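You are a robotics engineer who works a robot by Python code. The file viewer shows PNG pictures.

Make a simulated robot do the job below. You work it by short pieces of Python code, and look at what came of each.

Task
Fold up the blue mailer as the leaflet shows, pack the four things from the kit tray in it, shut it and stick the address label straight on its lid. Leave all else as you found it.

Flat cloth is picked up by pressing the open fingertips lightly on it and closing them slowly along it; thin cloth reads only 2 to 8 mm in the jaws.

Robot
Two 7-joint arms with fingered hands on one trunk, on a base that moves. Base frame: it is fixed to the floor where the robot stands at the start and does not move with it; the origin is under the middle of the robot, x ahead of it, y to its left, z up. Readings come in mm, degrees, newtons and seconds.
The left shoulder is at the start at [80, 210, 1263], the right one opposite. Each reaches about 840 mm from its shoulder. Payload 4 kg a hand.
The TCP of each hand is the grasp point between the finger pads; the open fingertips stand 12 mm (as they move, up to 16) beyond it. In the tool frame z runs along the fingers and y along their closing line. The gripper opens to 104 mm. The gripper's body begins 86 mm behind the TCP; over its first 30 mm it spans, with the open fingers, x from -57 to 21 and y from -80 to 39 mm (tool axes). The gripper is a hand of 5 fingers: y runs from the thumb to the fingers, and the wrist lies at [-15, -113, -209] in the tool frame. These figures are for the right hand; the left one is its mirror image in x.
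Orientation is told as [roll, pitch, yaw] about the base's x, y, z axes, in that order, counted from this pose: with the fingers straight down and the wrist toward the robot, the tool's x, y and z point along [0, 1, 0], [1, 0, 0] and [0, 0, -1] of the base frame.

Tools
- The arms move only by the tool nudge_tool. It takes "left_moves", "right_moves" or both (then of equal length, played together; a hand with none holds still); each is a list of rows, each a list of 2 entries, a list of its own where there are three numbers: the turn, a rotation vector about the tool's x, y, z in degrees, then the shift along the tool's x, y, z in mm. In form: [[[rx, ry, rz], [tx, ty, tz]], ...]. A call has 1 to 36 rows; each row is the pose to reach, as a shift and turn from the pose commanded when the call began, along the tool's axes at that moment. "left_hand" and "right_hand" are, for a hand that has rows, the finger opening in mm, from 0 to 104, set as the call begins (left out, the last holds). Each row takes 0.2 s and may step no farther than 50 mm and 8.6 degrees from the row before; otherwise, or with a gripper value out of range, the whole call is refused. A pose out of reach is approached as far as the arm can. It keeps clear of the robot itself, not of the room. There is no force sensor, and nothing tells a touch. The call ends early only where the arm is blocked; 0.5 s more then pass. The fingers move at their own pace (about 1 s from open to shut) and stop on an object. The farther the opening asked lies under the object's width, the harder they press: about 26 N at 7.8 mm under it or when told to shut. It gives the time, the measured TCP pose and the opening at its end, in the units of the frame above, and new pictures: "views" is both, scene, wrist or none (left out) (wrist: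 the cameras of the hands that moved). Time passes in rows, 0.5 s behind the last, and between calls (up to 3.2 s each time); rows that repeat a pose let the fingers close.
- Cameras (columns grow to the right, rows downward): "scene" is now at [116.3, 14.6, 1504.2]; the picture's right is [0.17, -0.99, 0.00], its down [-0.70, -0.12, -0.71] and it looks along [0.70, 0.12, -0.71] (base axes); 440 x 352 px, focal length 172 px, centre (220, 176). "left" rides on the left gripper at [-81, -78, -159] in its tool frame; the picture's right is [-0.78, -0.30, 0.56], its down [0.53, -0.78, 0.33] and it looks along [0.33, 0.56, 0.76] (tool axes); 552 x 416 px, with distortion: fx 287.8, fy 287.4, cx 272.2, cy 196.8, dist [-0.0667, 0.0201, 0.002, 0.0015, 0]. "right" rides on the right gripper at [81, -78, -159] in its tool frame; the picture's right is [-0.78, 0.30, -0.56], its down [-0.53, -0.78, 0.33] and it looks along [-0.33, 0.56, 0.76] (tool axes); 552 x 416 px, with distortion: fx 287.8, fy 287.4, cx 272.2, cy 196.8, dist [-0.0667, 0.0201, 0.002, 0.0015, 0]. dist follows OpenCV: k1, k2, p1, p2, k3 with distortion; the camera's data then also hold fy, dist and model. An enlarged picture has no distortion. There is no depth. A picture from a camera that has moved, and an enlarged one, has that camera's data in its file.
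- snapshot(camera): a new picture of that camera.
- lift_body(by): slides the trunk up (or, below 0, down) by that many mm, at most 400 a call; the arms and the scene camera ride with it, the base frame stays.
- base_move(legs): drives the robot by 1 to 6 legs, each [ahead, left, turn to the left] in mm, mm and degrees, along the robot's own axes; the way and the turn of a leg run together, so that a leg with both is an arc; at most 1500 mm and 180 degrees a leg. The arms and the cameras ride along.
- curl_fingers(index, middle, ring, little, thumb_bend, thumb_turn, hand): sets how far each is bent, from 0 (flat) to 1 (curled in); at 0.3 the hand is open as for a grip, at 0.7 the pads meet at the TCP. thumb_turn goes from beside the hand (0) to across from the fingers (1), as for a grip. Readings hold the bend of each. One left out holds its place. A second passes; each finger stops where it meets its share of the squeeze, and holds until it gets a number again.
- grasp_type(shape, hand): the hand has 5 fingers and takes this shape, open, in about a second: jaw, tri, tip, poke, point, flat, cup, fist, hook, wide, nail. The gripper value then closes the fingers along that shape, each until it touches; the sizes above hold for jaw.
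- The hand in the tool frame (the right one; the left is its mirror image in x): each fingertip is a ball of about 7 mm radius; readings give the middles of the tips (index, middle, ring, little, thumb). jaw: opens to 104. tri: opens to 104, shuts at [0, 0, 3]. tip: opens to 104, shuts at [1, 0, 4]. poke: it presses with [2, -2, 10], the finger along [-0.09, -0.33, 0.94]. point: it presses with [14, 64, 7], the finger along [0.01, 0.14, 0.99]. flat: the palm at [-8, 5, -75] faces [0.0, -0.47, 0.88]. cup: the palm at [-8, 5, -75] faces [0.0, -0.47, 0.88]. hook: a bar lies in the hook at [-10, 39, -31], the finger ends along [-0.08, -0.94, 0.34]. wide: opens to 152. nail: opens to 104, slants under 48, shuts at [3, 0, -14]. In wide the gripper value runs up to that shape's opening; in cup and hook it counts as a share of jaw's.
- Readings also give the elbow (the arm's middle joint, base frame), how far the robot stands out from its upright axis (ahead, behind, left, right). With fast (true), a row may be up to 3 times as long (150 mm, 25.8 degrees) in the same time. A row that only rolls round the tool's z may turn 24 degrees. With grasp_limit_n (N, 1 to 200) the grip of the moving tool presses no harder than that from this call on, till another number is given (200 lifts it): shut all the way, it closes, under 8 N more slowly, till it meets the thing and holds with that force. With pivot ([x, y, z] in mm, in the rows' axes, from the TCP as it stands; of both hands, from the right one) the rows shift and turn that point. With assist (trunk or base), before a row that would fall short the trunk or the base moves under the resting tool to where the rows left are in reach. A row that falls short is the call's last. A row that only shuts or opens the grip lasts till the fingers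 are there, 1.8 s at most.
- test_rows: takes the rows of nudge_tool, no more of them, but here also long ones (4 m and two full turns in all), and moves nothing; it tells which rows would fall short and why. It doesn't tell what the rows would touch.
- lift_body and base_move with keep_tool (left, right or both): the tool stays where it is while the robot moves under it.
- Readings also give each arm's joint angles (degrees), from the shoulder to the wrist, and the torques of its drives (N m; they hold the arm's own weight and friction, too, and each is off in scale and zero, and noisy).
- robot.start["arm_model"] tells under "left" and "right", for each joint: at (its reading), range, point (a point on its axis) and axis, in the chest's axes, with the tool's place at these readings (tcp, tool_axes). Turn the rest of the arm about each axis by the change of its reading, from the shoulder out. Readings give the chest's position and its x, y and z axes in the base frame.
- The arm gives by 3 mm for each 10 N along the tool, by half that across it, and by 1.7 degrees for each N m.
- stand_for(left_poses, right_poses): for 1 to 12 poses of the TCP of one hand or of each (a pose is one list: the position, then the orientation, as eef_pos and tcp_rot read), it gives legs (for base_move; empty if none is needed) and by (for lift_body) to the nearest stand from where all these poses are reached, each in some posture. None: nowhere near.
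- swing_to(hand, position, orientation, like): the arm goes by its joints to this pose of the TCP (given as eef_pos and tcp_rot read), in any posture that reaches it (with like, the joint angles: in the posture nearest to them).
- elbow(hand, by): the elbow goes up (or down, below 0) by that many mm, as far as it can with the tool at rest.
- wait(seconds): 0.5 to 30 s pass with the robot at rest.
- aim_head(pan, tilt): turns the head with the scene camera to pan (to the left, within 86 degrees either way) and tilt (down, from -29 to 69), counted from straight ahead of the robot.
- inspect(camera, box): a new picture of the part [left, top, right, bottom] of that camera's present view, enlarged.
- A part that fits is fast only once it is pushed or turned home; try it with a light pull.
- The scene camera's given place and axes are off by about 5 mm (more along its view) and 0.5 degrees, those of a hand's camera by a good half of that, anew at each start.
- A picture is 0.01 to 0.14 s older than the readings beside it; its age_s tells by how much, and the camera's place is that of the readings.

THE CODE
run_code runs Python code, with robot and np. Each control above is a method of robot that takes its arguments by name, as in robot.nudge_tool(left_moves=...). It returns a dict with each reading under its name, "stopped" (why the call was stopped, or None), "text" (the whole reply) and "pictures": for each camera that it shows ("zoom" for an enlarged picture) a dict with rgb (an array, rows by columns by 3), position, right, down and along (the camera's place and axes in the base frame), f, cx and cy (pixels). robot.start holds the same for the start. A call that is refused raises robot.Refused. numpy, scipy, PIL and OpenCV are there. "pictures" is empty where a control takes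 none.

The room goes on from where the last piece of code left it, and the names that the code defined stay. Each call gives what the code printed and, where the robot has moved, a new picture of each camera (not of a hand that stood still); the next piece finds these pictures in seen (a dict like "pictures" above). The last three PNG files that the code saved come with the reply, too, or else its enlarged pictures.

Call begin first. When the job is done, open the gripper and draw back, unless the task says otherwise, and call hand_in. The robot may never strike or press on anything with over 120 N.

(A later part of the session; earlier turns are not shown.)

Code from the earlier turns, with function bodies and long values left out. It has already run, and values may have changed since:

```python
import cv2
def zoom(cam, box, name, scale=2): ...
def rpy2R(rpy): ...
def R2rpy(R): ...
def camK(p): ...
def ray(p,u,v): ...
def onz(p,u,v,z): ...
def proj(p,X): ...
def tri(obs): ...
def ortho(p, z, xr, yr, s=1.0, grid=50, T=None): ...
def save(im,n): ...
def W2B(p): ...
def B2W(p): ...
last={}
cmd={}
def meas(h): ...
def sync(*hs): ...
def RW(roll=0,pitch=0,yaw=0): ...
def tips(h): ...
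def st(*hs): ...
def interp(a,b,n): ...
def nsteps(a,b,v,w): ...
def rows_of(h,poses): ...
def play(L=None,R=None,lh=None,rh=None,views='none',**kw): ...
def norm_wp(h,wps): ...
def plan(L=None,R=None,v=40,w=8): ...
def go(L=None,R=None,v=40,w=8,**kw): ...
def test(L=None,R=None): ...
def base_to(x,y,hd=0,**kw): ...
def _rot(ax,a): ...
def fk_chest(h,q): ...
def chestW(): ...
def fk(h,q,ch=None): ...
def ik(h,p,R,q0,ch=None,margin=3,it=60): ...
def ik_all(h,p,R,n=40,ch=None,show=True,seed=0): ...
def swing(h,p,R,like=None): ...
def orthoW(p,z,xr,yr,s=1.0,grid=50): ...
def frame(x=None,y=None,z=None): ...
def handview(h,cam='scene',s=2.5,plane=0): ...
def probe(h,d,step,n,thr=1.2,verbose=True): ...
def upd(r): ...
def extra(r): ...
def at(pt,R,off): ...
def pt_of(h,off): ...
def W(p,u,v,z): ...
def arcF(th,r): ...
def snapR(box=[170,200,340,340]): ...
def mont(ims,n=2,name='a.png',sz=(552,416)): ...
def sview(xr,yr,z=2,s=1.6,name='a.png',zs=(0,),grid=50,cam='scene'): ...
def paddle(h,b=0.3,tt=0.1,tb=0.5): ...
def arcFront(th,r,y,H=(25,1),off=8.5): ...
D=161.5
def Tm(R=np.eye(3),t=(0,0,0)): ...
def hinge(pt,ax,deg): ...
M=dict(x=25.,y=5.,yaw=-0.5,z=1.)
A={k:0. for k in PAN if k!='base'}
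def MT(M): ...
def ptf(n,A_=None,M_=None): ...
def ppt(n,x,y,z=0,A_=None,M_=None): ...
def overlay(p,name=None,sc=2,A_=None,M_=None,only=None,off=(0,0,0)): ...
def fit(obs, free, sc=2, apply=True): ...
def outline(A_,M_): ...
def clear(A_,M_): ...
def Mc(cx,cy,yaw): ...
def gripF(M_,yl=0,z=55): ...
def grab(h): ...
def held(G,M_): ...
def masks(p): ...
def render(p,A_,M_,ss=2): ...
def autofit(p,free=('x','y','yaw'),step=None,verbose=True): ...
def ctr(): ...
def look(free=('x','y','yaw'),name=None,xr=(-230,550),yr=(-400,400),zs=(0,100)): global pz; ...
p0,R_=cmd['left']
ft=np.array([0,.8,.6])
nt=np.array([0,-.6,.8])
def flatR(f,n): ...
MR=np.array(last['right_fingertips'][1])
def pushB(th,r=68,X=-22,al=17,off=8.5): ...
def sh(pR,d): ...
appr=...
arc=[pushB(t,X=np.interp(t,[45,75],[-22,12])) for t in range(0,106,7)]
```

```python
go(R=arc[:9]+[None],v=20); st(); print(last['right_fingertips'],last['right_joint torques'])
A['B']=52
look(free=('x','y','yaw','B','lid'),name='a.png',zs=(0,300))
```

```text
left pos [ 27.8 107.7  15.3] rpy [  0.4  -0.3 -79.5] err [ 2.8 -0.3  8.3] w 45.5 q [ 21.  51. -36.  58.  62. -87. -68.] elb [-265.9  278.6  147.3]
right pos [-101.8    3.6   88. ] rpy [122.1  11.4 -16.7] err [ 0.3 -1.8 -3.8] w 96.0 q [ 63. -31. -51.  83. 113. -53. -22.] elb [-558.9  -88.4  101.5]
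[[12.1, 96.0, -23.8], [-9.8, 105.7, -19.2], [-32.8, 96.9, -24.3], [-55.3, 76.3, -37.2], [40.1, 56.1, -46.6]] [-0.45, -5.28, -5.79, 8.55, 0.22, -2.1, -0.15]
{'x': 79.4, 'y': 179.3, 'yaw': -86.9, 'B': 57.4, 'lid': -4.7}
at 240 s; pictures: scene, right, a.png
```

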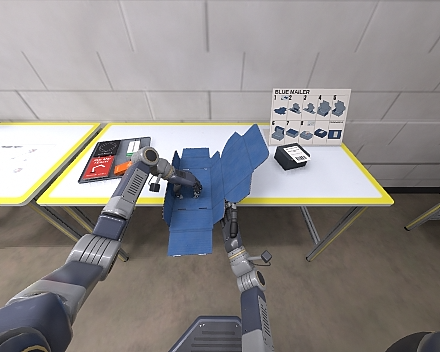

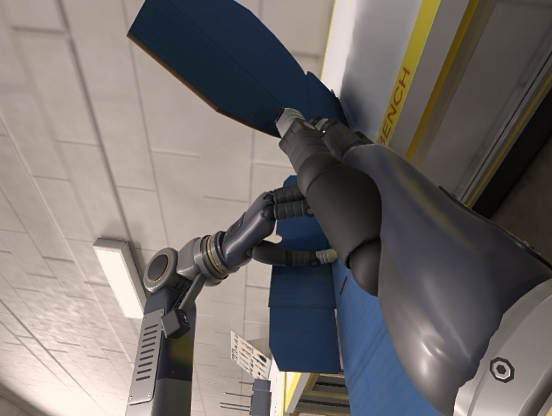

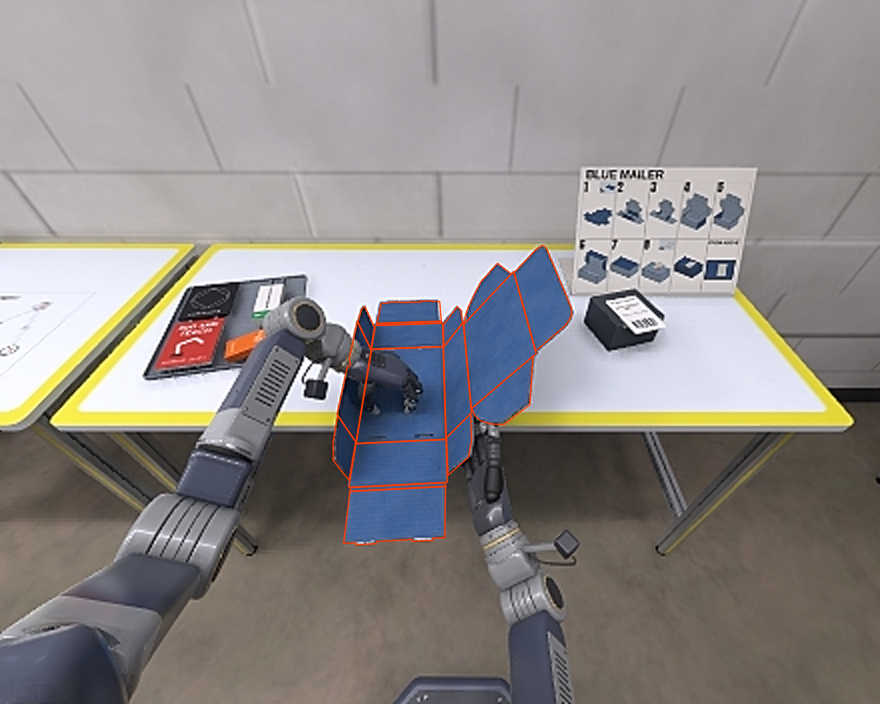

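```python
go(R=[pushB(t,X=np.interp(t,[50,80],[-15,25])) for t in range(62,105,7)]+[None],v=20); st(); print(last['right_fingertips'],last['right_joint torques'])
A['B']=100;A['lid']=0
look(free=('x','y','yaw','B','lid'),name='a.png',zs=(0,330),xr=(-230,400),yr=(-200,300))
```

```text
left pos [ 28.  108.   14.4] rpy [  0.5  -0.1 -79.7] err [ 3.  -0.   7.4] w 45.9 q [ 21.  51. -36.  58.  62. -87. -68.] elb [-263.5  279.7  148.1]
right pos [-70.   71.2  65.3] rpy [ 76.9  -4.8 -16.4] err [ 0.9 -1.3 -1.4] w 0.1 q [ 62. -20. -74.  96.  54. -25.   4.] elb [-535.1 -144.7   69.9]
[[10.7, 94.8, -21.6], [-11.9, 105.5, -19.1], [-32.8, 96.9, -24.3], [-55.3, 76.3, -37.2], [40.1, 56.1, -46.6]] [-0.71, -3.13, -3.64, 8.05, 0.58, -0.08, -0.17]
{'x': 79.1, 'y': 179.7, 'yaw': -86.2, 'B': 102.9, 'lid': 1.5}
at 242 s; pictures: scene, right, a.png
```

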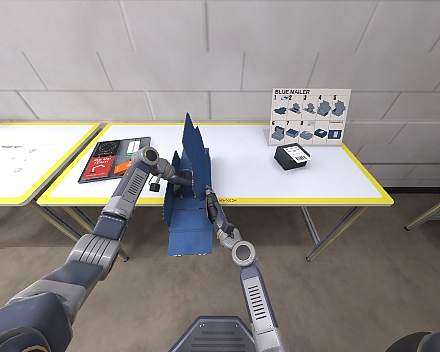

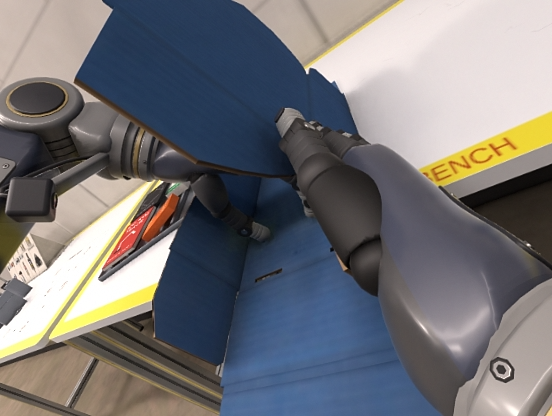

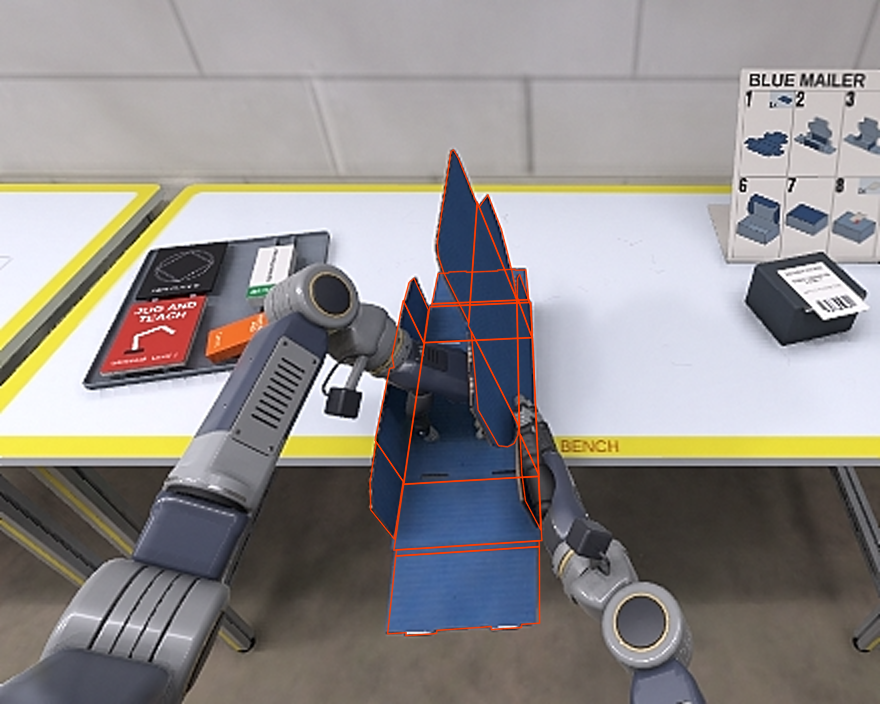

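```python
go(R=[pushB(t,X=25) for t in (95,85,75,65,56)]+[None],v=20)
A['B']=62;A['lid']=0
go(L=[([25,108,120],None),([0,260,150],RW(0,-15,-65))],v=25)
upd(robot.grasp_type(shape='flat',hand='left')); upd(robot.wait(seconds=0.5))
ML=np.array(last['left_fingertips'][1])
look(free=('x','y','yaw','B','F'),name='a.png',zs=(0,330),xr=(-230,400),yr=(-200,300))
def pushF(th,r=68,X=35,off=8.5,R=None):
    T=MT(M); t=np.radians(th); ex=T[:3,1]; ey=-T[:3,0]; ez=np.array([0,0,1.])
    er=np.cos(t)*ey+np.sin(t)*ez; en=-np.sin(t)*ey+np.cos(t)*ez
    h=ppt('base',0,0); h=h+ex*(X-h[0])
    return at(h+r*er-off*en,RW(0,-17,-65) if R is None else R,ML)
test(L=[sh(pushF(80),[0,30,40])]+[pushF(t) for t in (80,100,120,140)],R=[pushB(t,X=35) for t in (56,62,80,103,140)])
```

```text
{'x': 79.7, 'y': 181.7, 'yaw': -86.6, 'B': 58.5, 'F': 83.2}
every row is in reach
left fingertips at the last pose, as now bent (base frame): [[552.0, 296.0, 853.0], [576.0, 304.0, 850.0], [584.0, 327.0, 852.0], [583.0, 359.0, 858.0], [500.0, 305.0, 861.0]]
right fingertips at the last pose, as now bent (base frame): [[579.0, 248.0, 866.0], [596.0, 237.0, 850.0], [594.0, 218.0, 836.0], [581.0, 189.0, 826.0], [532.0, 245.0, 889.0]]
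at 249 s; pictures: scene, right, left, a.png
```

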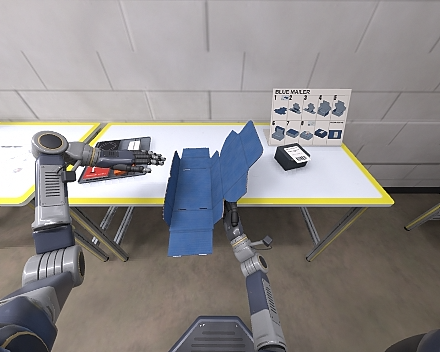

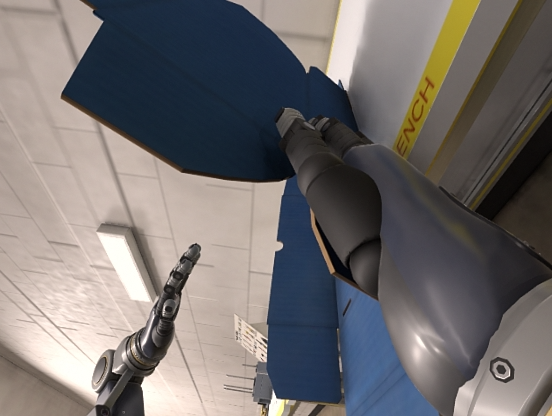

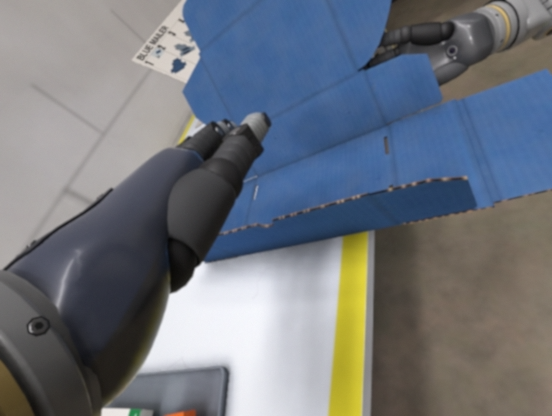

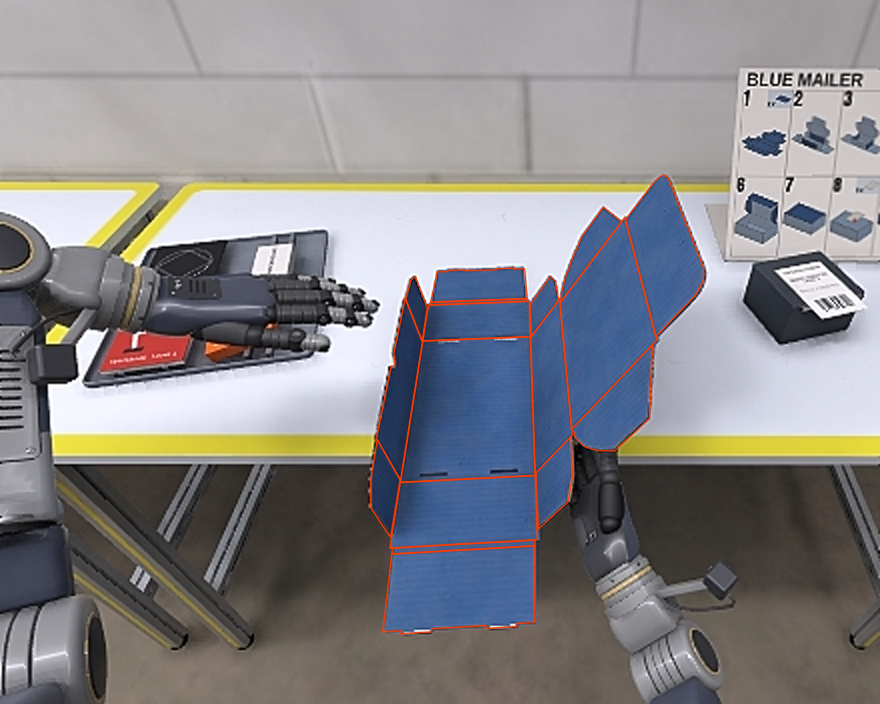

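```python
go(L=[sh(pushF(80),[0,30,40]),sh(pushF(80),[0,8,0]),pushF(83)],v=20)
seq=[(83,58),(92,64),(101,72),(110,82),(118,92),(125,103),(127,112),(129,120),(131,128)]
go(L=[pushF(f) for f,b in seq]+[None],R=[pushB(b,X=35) for f,b in seq]+[None],v=20); st()
A['B']=126;A['F']=127
pz=sview((-230,400),(-100,350),z=None,zs=(0,280),name=None); autofit(pz,('x','y','yaw','B','lid','F')); overlay(pz,'a.png'); save(cv2.resize(pz['rgb'],None,fx=2,fy=2),'b.png')
```

```text
left pos [-12.  222.6   8.7] rpy [  0.  -17.4 -64.5] err [ 1.  -0.5  0.1] w 95.6 q [ 40.  36. -24.  68.  68. -90. -76.] elb [-351.1  297.7   97.9]
right pos [-59.8  94.7  33.3] rpy [ 53.6 -12.3 -13. ] err [ 2.6 -1.1 -2.1] w 95.9 q [ 74. -30. -85.  95.  13. -29.  10.] elb [-532.3  -88.3   92.5]
{'x': 81.8, 'y': 184.2, 'yaw': -86.5, 'B': 126.1, 'lid': -1.6, 'F': 128.9}
at 255 s; pictures: scene, right, left, a.png, b.png
```

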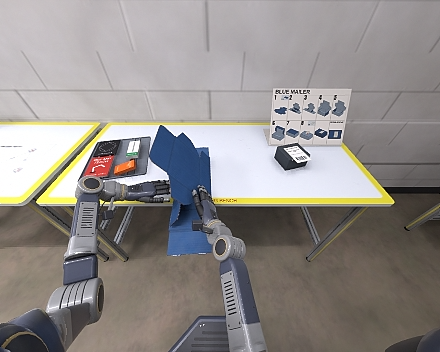

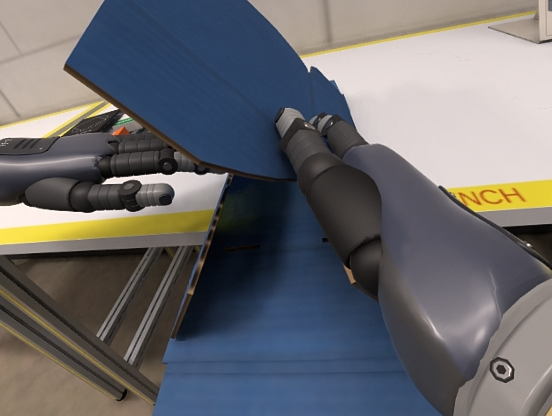

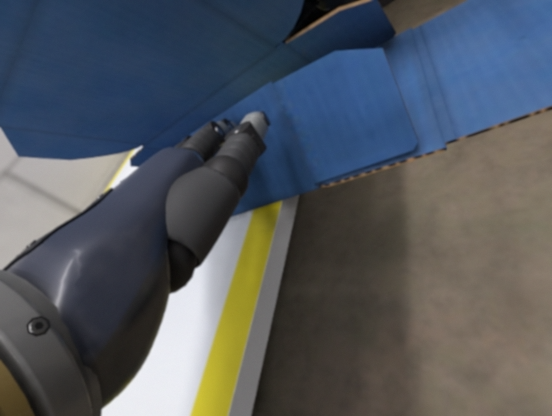

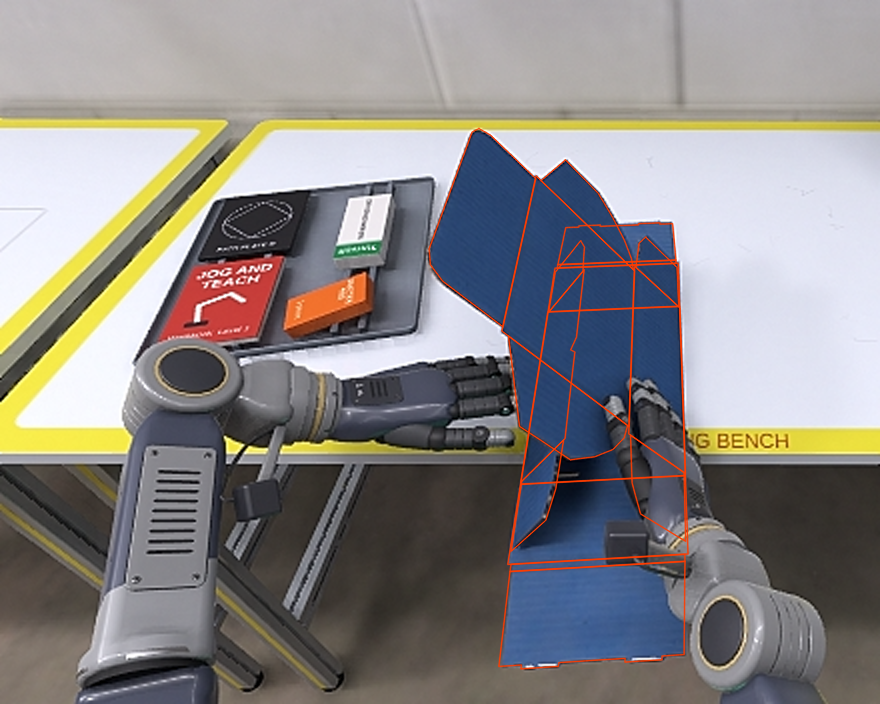

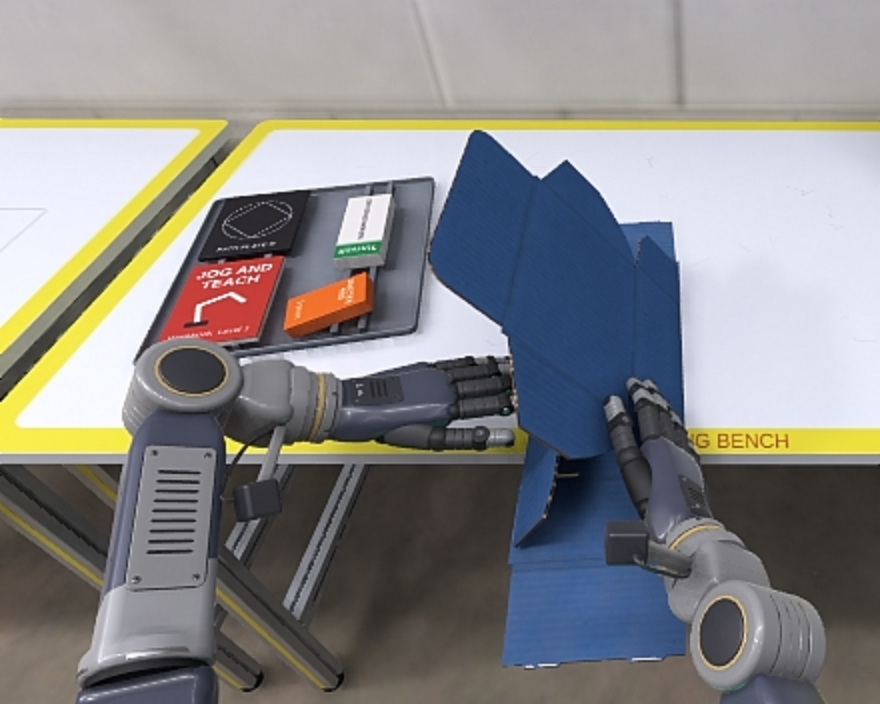

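```python
go(L=[pushF(134),pushF(137.5),None],R=[pushB(130,X=35),pushB(135,X=35),None],v=20)
A['B']=134;A['F']=134
pz1=sview((-230,400),(-100,350),z=None,zs=(0,280),name=None); autofit(pz1,('x','y','yaw','B','lid')); overlay(pz1,'b.png')
seq=[(128,127),(118,117),(108,107),(98,97),(88,87),(78,77)]
go(L=[pushF(f) for f,b in seq]+[sh(pushF(78),[0,30,10]),None],R=[pushB(b,X=35) for f,b in seq]+[sh(pushB(77,X=35),[0,-30,0]),None],v=20)
A['B']=88;A['F']=88;A['lid']=0
look(free=('x','y','yaw','B','F','lid'),name='a.png',zs=(0,330),xr=(-230,400),yr=(-200,300))
```

```text
{'x': 83.7, 'y': 184.8, 'yaw': -87.1, 'B': 136.0, 'lid': -2.0}
{'x': 80.5, 'y': 185.6, 'yaw': -87.2, 'B': 91.9, 'F': 96.9, 'lid': 1.1}
at 261 s; pictures: scene, right, left, b.png, a.png
```

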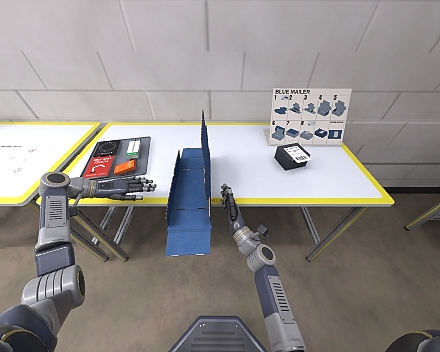

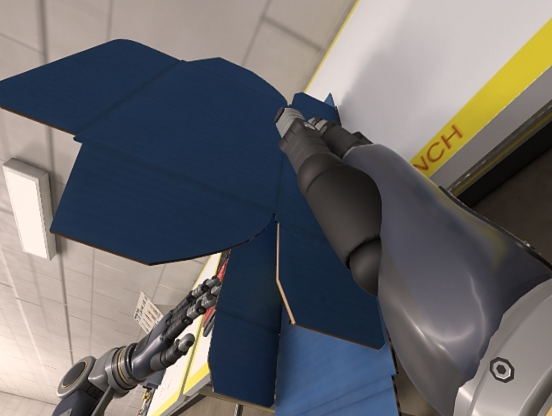

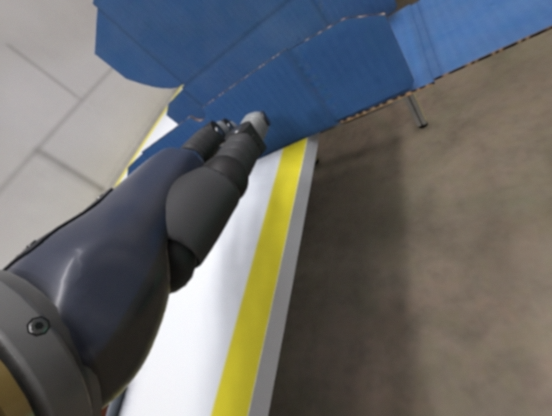

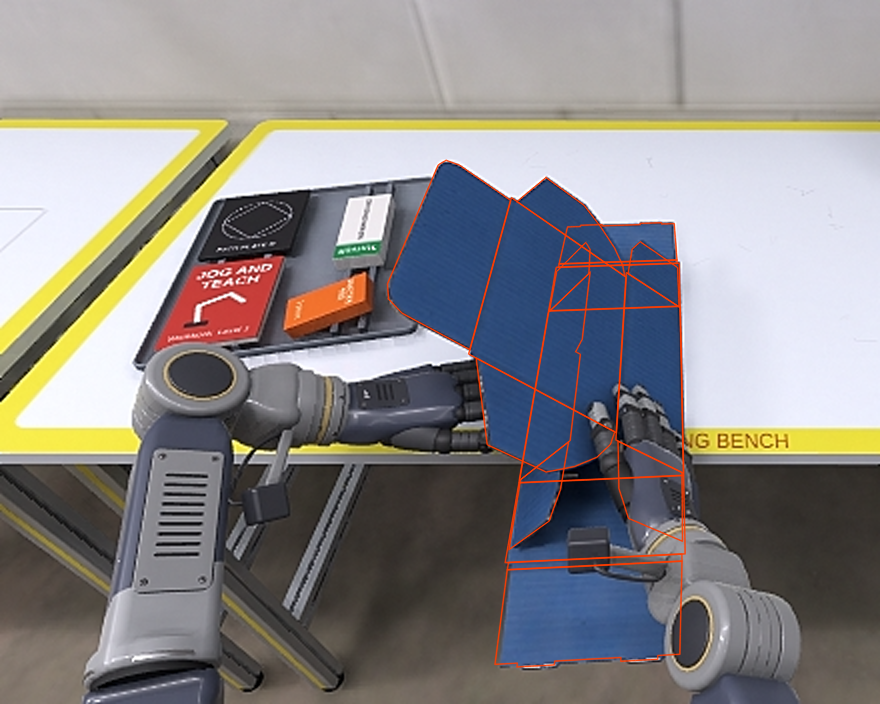

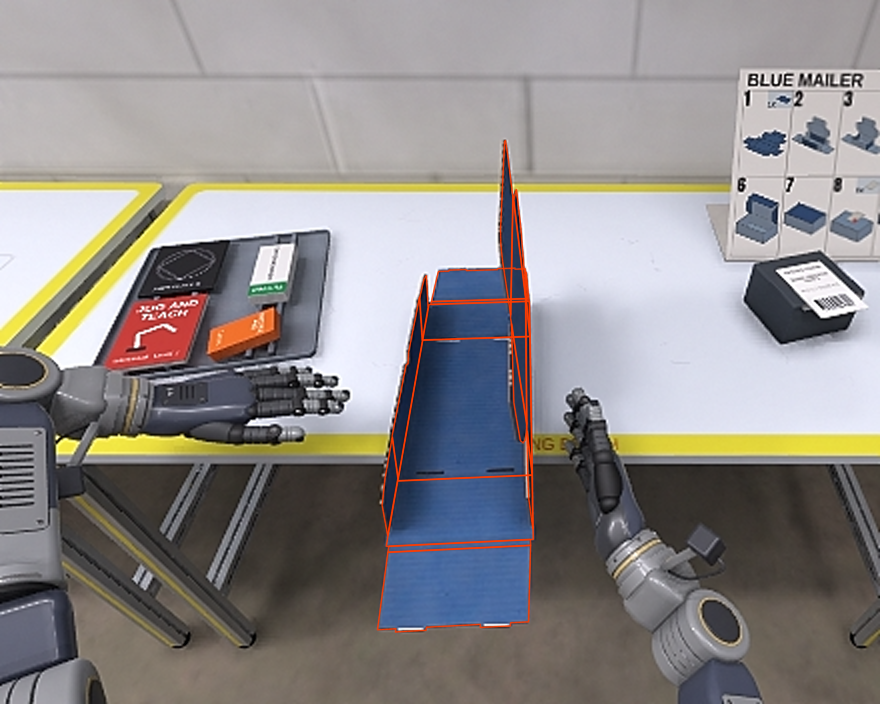

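```python
pz=sview((-130,290),(0,210),z=None,zs=(0,90),name='a.png'); 
overlay(pz,'b.png')
pl=robot.inspect(camera='left',box=[120,0,480,200])['pictures']['zoom']; overlay(pl,'c.png');
```

```text
at 261 s; pictures: a.png, b.png, c.png
```

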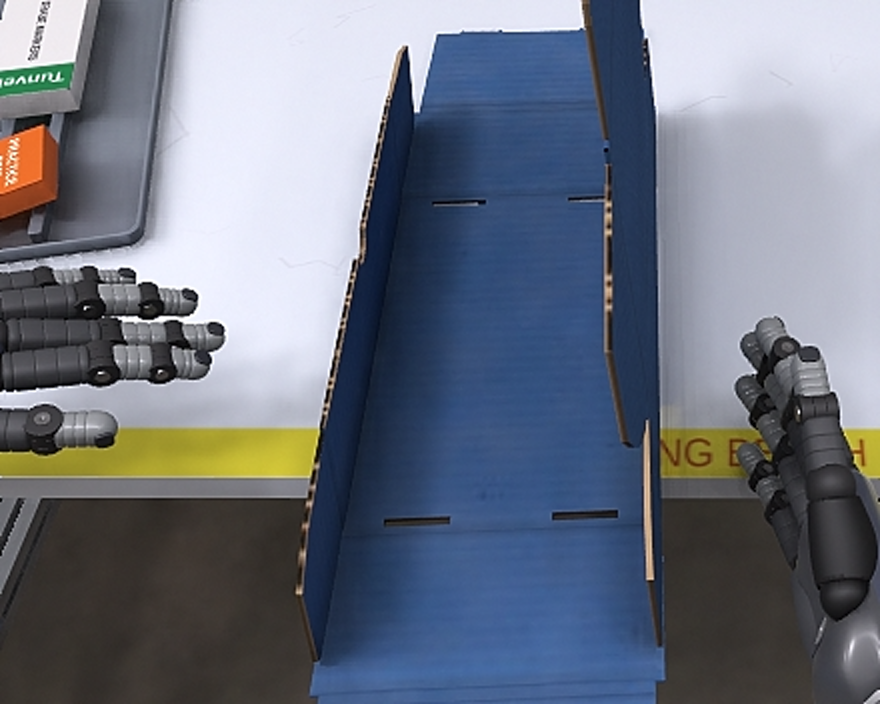

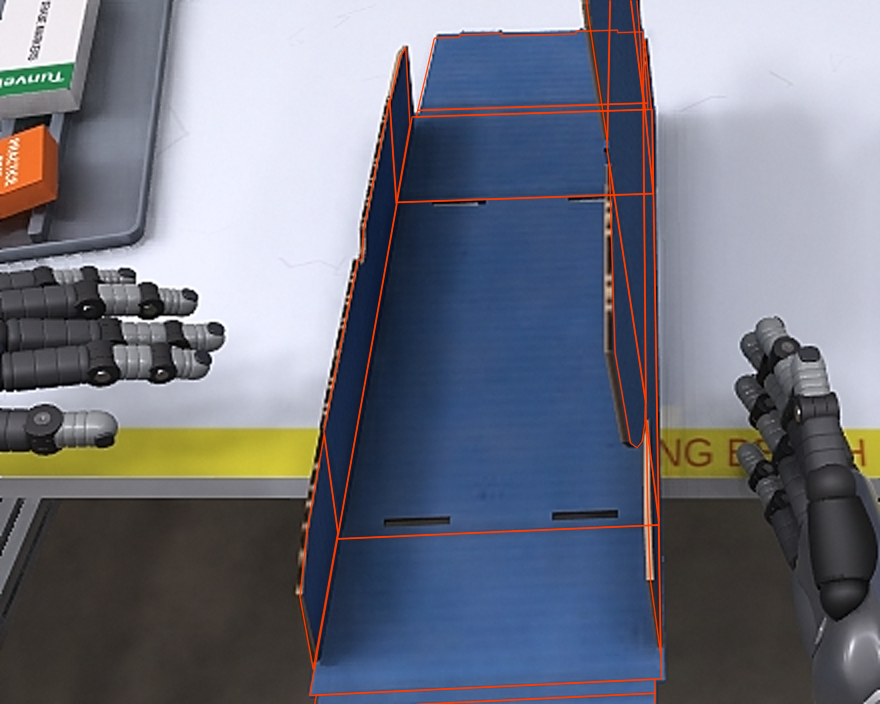

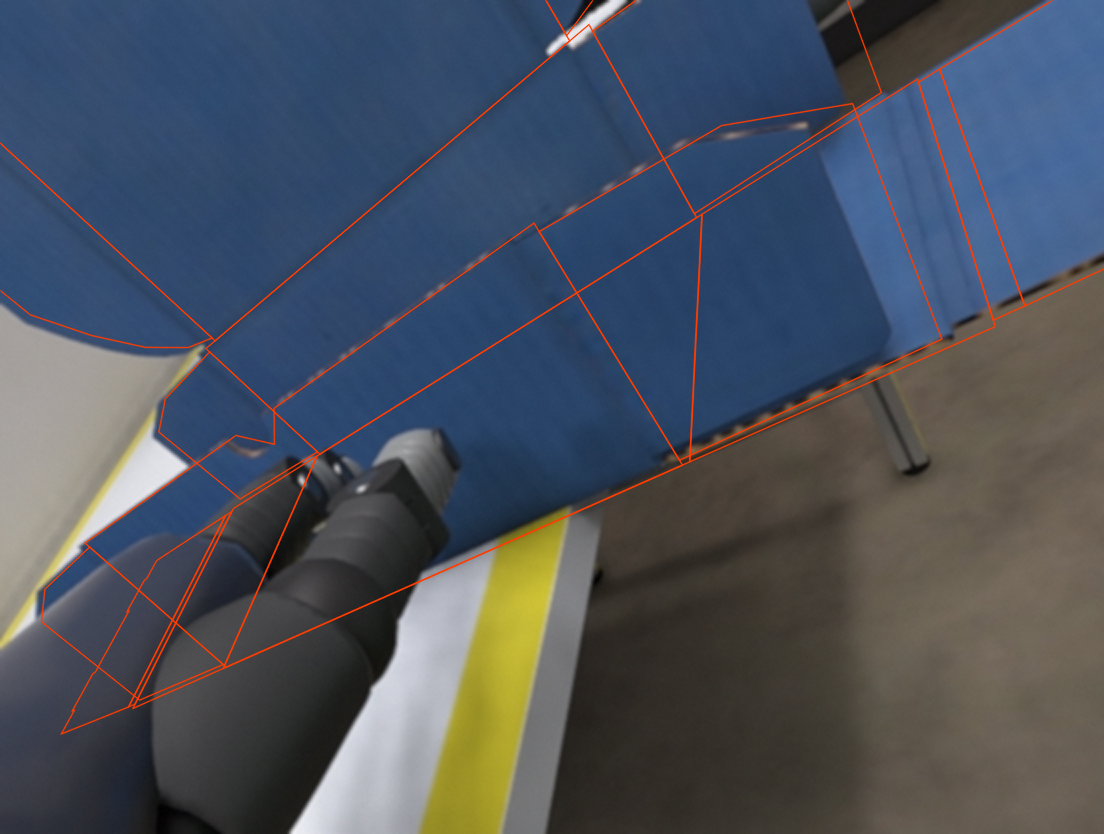

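```python
A['F']=94.5;A['B']=91.5
go(L=[([-40,300,130],RW(0,-10,-65))],R=[([-80,-200,120],RW(20,-20,0)),([-60,-330,170],RW(0,-15,0))],v=30)
upd(robot.grasp_type(shape='jaw',hand='left'))
upd(robot.lift_body(by=80)); sync()
base_to(-450,0); upd(robot.aim_head(pan=0,tilt=50)); st()
look(free=('x','y','yaw'),name='a.png',zs=(0,330),xr=(-230,400),yr=(-200,300))
def gripF(M_,yl=0,z=55,dyaw=0): 
    T=MT(M_); return (T@np.array([-z*np.cos(np.radians(A['F']))/np.sin(np.radians(A['F'])),yl,z,1]))[:3], RW(0,0,M_['yaw']+dyaw)
g,Rg=gripF(M,yl=-10); print(g)
go(L=[(g+[0,5,90],Rg),None],lh=45,v=30)
go(L=[(g,Rg),None],v=15); st('left')
for c in [(82,80,-83),(75,50,-72),(65,20,-57),(55,0,-40),(50,0,-20),(46,0,0)]: print(c,clear(A,Mc(*c)))
```

```text
base [-450.2    3.1] -0.20000000000000284 None
left pos [ 59.8 318.2 209.1] rpy [  0.   -9.9 -64.7] err [ 0.4  0.1 -0.3] w 102.9 q [  48.   51.  -25.   75.   72. -107.  -63.] elb [-228.9  381.   227.8]
right pos [  20.1 -180.4  196.9] rpy [ 19.9 -20.1  -0.2] err [ 0.4 -0.1 -0.3] w 0.3 q [ 50.   7. -37. 125.  30. -75.   0.] elb [-368.4 -230.8  131.7]
{'x': 79.1, 'y': 185.1, 'yaw': -87.2}
[ 69.3 180.3  56. ]
left pos [ 70.  181.1  55. ] rpy [ -0.2   0.  -87.3] err [ 0.7  0.8 -1. ] w 44.6 q [ 34.  44. -43.  65.  65. -92. -78.] elb [-214.   329.3  202. ]
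(82, 80, -83) [168, 337, 348]
(75, 50, -72) [158, 333, 361]
(65, 20, -57) [115, 299, 379]
(55, 0, -40) [68, 250, 385]
(50, 0, -20) [62, 180, 358]
(46, 0, 0) [62, 89, 284]
at 273 s; pictures: scene, right, left, a.png
```

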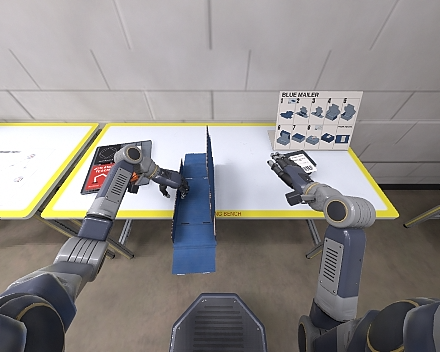

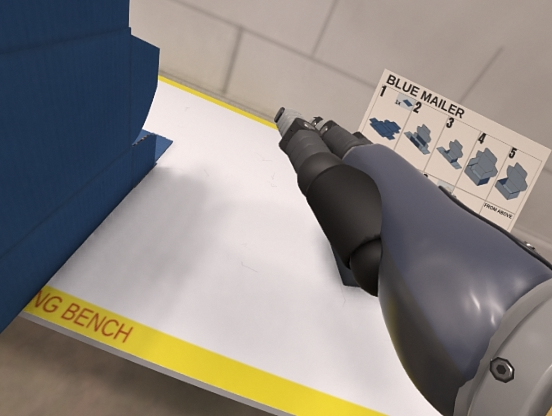

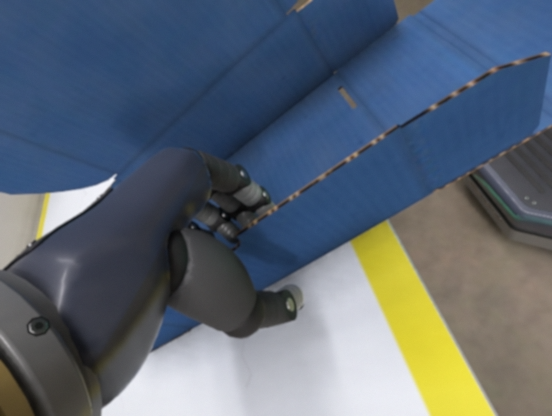

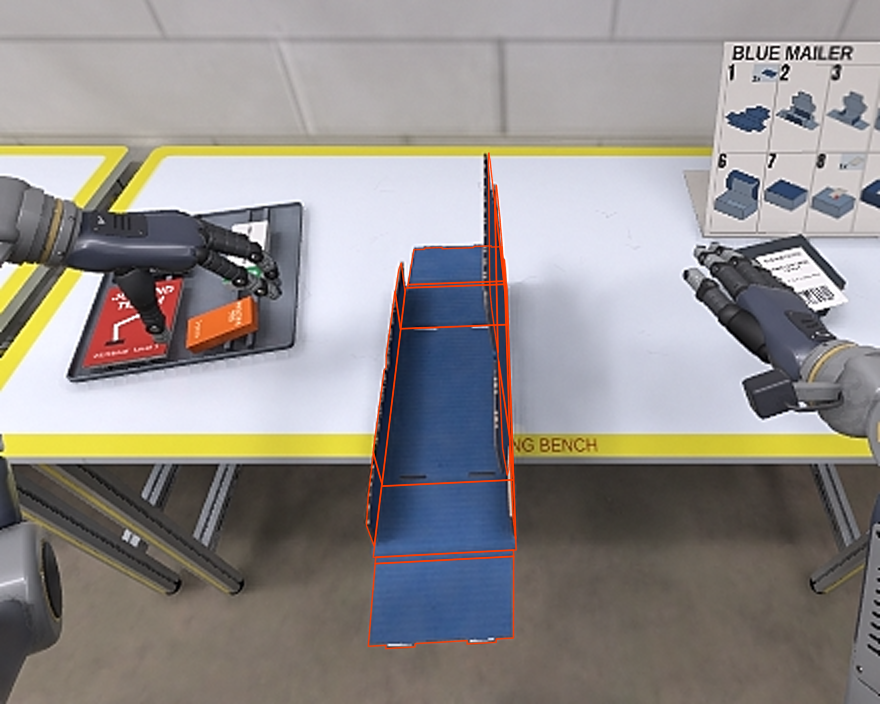

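```python
def plan(L=None,R=None,v=40,w=8):
    n=max(len(L or []),len(R or []))
    Lw=norm_wp('left',list(L)+[None]*(n-len(L))) if L else None; Rr=norm_wp('right',list(R)+[None]*(n-len(R))) if R else None
    Lo=[];Ro=[]; a=cmd['left']; b=cmd['right']
    for i in range(n):
        k=max(nsteps(a,Lw[i],v,w) if Lw else 1, nsteps(b,Rr[i],v,w) if Rr else 1)
        if Lw: Lo+=interp(a,Lw[i],k); a=Lw[i]
        if Rr: Ro+=interp(b,Rr[i],k); b=Rr[i]
    return Lo or None,Ro or None
go(R=[([-30,-380,170],RW(0,-15,30))],v=30)
go(L=[None,None,None],lh=0,grasp_limit_n=18)
look(zs=(0,330),xr=(-230,400),yr=(-330,330))
for c in [(82,80,-83),(75,50,-72),(65,20,-57),(55,0,-40),(50,0,-20),(46,0,0)]:
    G=grab('left')
    go(L=[held(G,Mc(*c)),None],v=10,w=3); M.update(Mc(*c))
    look(zs=(0,330),xr=(-230,400),yr=(-330,330)); cl=clear(A,M); print('   got',ctr(),cl)
    if min(cl)<20 or abs(M['yaw']-c[2])>8: break
overlay(pz,'a.png'); st()
```

```text
{'x': 76.9, 'y': 192.3, 'yaw': -87.0}
{'x': 73.6, 'y': 159.4, 'yaw': -79.8}
   got [88.  79.9  1. ] [162, 344, 358]
{'x': 53.9, 'y': 126.1, 'yaw': -69.5}
   got [82.1 50.5  1. ] [146, 332, 367]
{'x': 19.8, 'y': 87.9, 'yaw': -57.7}
   got [63.  19.7  1. ] [118, 300, 378]
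{'x': -1.2, 'y': 53.6, 'yaw': -41.9}
   got [58.9 -0.3  1. ] [75, 252, 382]
{'x': -19.2, 'y': 27.8, 'yaw': -24.5}
   got [54.3 -5.6  1. ] [60, 194, 363]
{'x': -36.2, 'y': 3.2, 'yaw': 0.4}
   got [44.5  3.7  1. ] [62, 91, 284]
left pos [-33.3 -19.5  53.8] rpy [0.2 0.1 0.6] err [ 0.1  0.6 -2.2] w 0.0 q [  2.  18. -55. 101. -16. -89.  53.] elb [-290.2  227.4  140.3]
right pos [ -28.3 -383.7  169.6] rpy [  0.  -15.1  30. ] err [ 1.7 -3.7 -0.4] w 0.3 q [ 71.  26. -24. 102.  62. -99. -52.] elb [-339.1 -321.7  152.3]
at 290 s; pictures: scene, right, left, a.png
```

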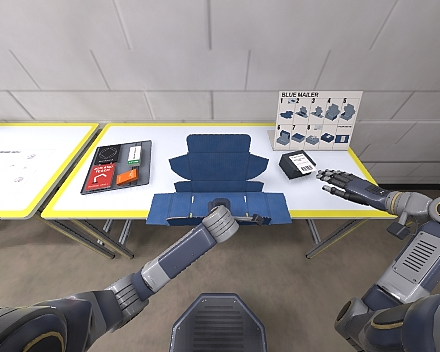

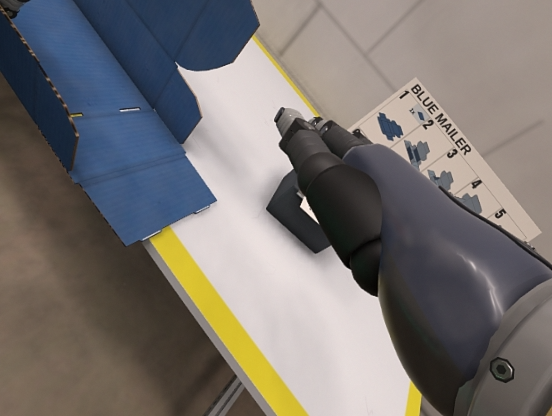

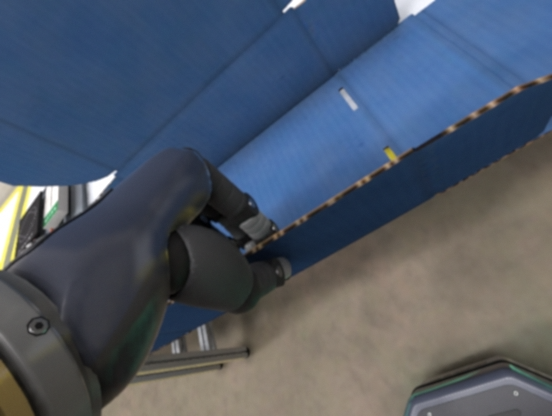

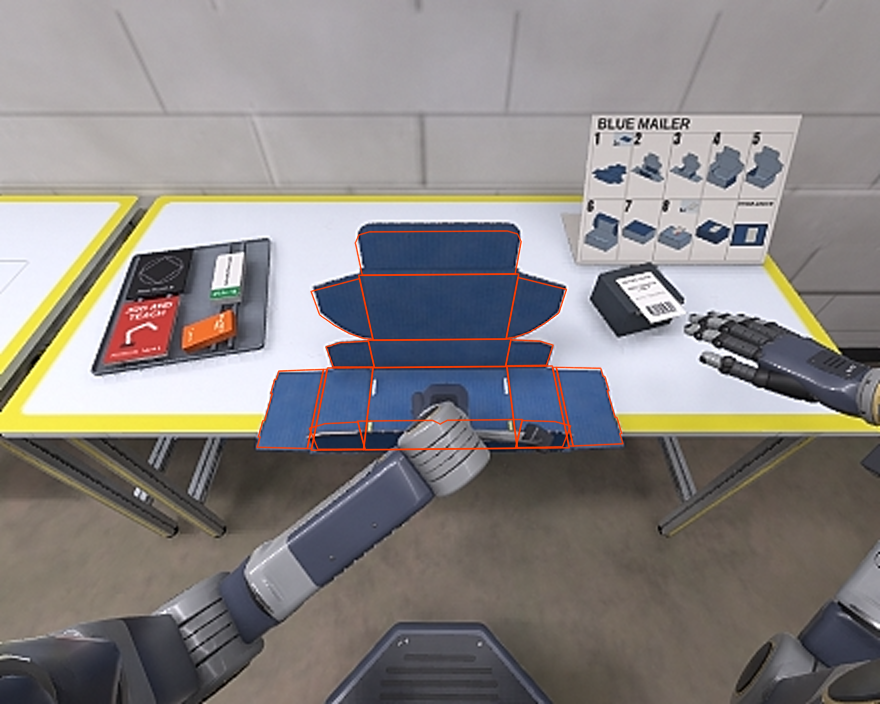

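```python
go(L=[None,None,None],lh=45,grasp_limit_n=30)
p0,R_=cmd['left']
go(L=[(p0+[0,0,70],R_),([-60,150,170],RW(0,0,-20))],v=25)
look(free=('x','y','yaw','B'),zs=(0,330),xr=(-100,250),yr=(-330,330),name='a.png')
pr=robot.inspect(camera='right',box=[0,0,260,260])['pictures']['zoom']; overlay(pr,'b.png');
```

```text
{'x': -44.0, 'y': 1.9, 'yaw': 0.3, 'B': 87.3}
at 295 s; pictures: scene, left, a.png, b.png
```

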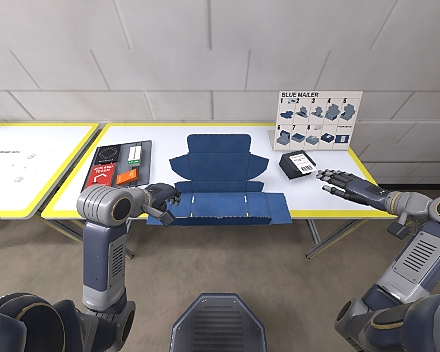

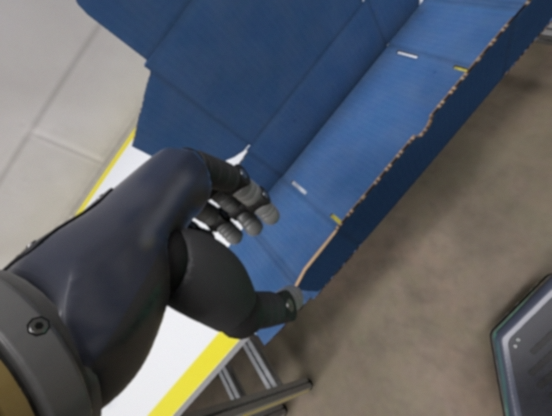

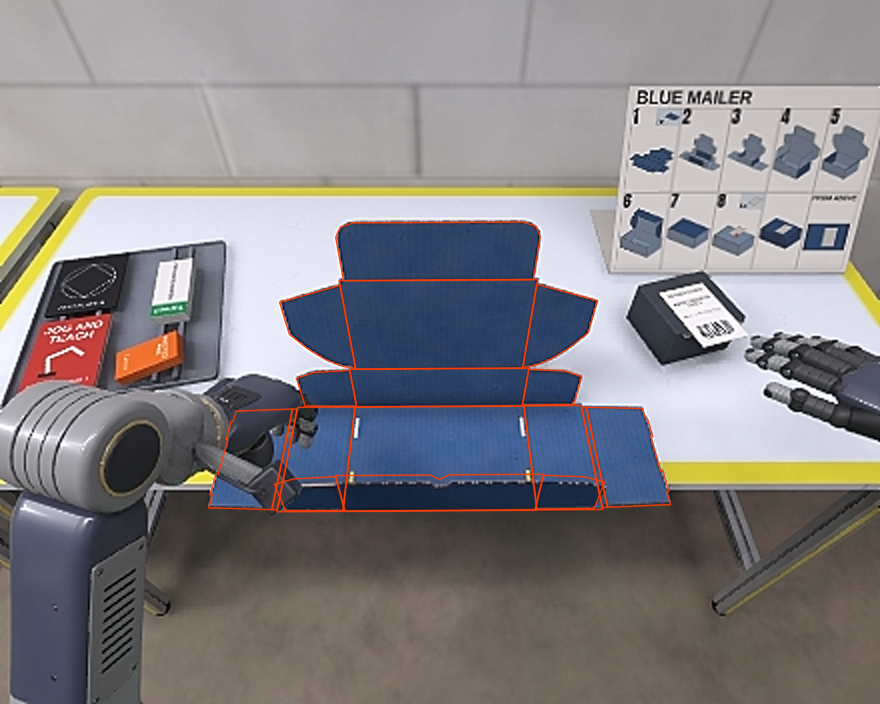

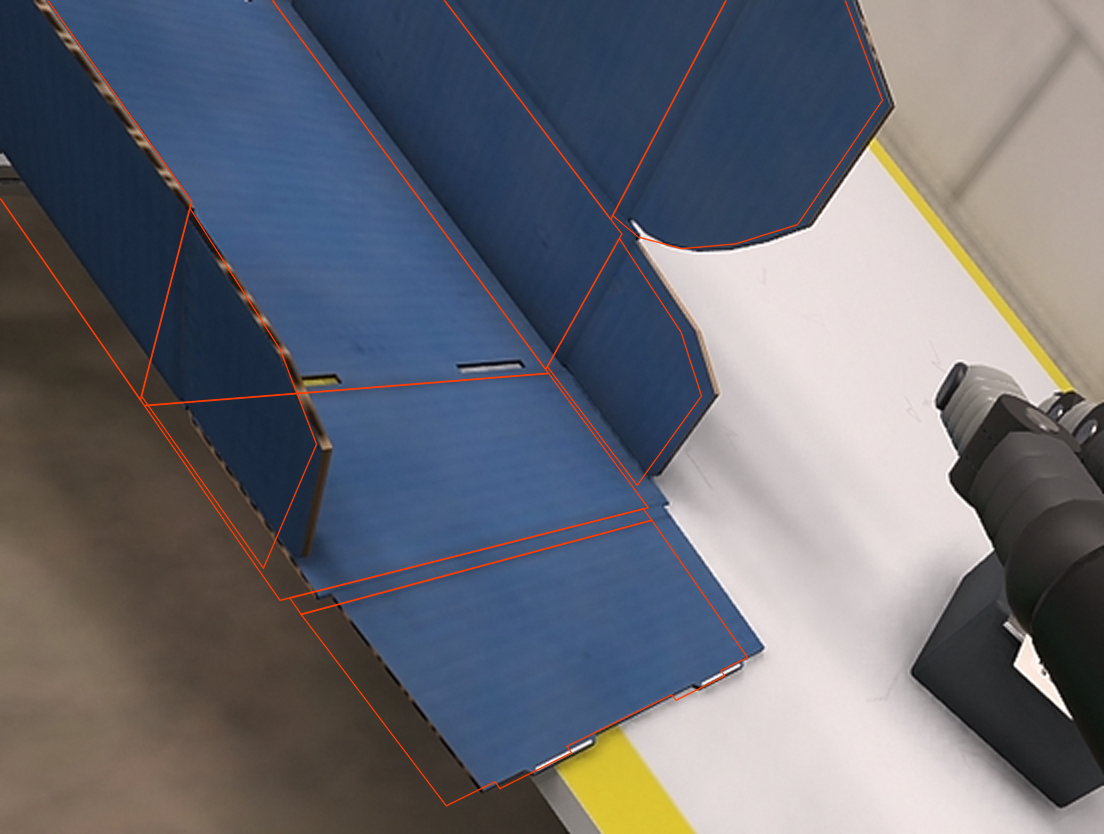

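```python
CAL=[]
def tipview(cam,h,which=(0,1,2,3,4),mm=130,draw=True):
    T=tips(h)[list(which)]; pic=robot.snapshot(camera=cam)['pictures'][cam]
    c=T.mean(0); uv=proj(pic,W2B(c))[0]; d=(W2B(c)-pic['position'])@pic['along']; hw=pic['f']*mm/2/d
    H,Wd=pic['rgb'].shape[:2]
    box=[int(max(0,uv[0]-hw*1.25)),int(max(0,uv[1]-hw)),int(min(Wd,uv[0]+hw*1.25)),int(min(H,uv[1]+hw))]
    p=robot.inspect(camera=cam,box=box)['pictures']['zoom']; im=p['rgb'].copy()
    uvs=proj(p,W2B(T))
    for X,q in zip(T,uvs):
        r=7.5*p['f']/((W2B(X)-p['position'])@p['along'])
        if draw: cv2.circle(im,(int(q[0]*8),int(q[1]*8)),int(r*8),(255,0,0),1,cv2.LINE_AA,3)
    CAL.append(dict(cam=cam,p=p,base=pic,T=T,uv=uvs)); print(len(CAL)-1,cam,h,np.round(uvs).tolist())
    return im
upd(robot.grasp_type(shape='flat',hand='left'))
go(L=[at([60,150,130],RW(0,-25,-30),ML),None],R=[at([60,-260,60],RW(0,-25,40),MR),None],v=30)
upd(robot.wait(seconds=0.6))
ims=[tipview('scene','left'),tipview('scene','right')]
go(L=[at([330,260,120],RW(0,-25,-10),ML),None],R=[at([0,-40,200],RW(0,-25,20),MR),None],v=30) if False else None
go(L=[at([60,260,130],RW(0,-25,0),ML),at([260,260,70],RW(0,-25,0),ML),None],R=[at([0,-200,200],RW(0,-25,20),MR),at([-30,-30,280],RW(0,-25,20),MR),None],v=30)
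upd(robot.wait(seconds=0.6))
ims+=[tipview('scene','left'),tipview('scene','right')]
save(np.vstack([np.hstack(ims[:2]),np.hstack(ims[2:])]),'a.png')
```

```text
0 scene left [[292.0, 183.0], [261.0, 139.0], [198.0, 134.0], [108.0, 156.0], [274.0, 303.0]]
1 scene right [[165.0, 195.0], [179.0, 142.0], [236.0, 128.0], [328.0, 132.0], [224.0, 317.0]]
  >> ["right hand out of reach, approached as far as the arm can: row 11 (row 11: the arm would meet the robot's body; short by 17.0 mm and 0.0 degrees)"]
2 scene left [[287.0, 156.0], [234.0, 135.0], [170.0, 154.0], [95.0, 203.0], [338.0, 244.0]]
3 scene right [[154.0, 174.0], [196.0, 134.0], [259.0, 139.0], [347.0, 165.0], [144.0, 291.0]]
at 303 s; pictures: scene, right, left, a.png
```

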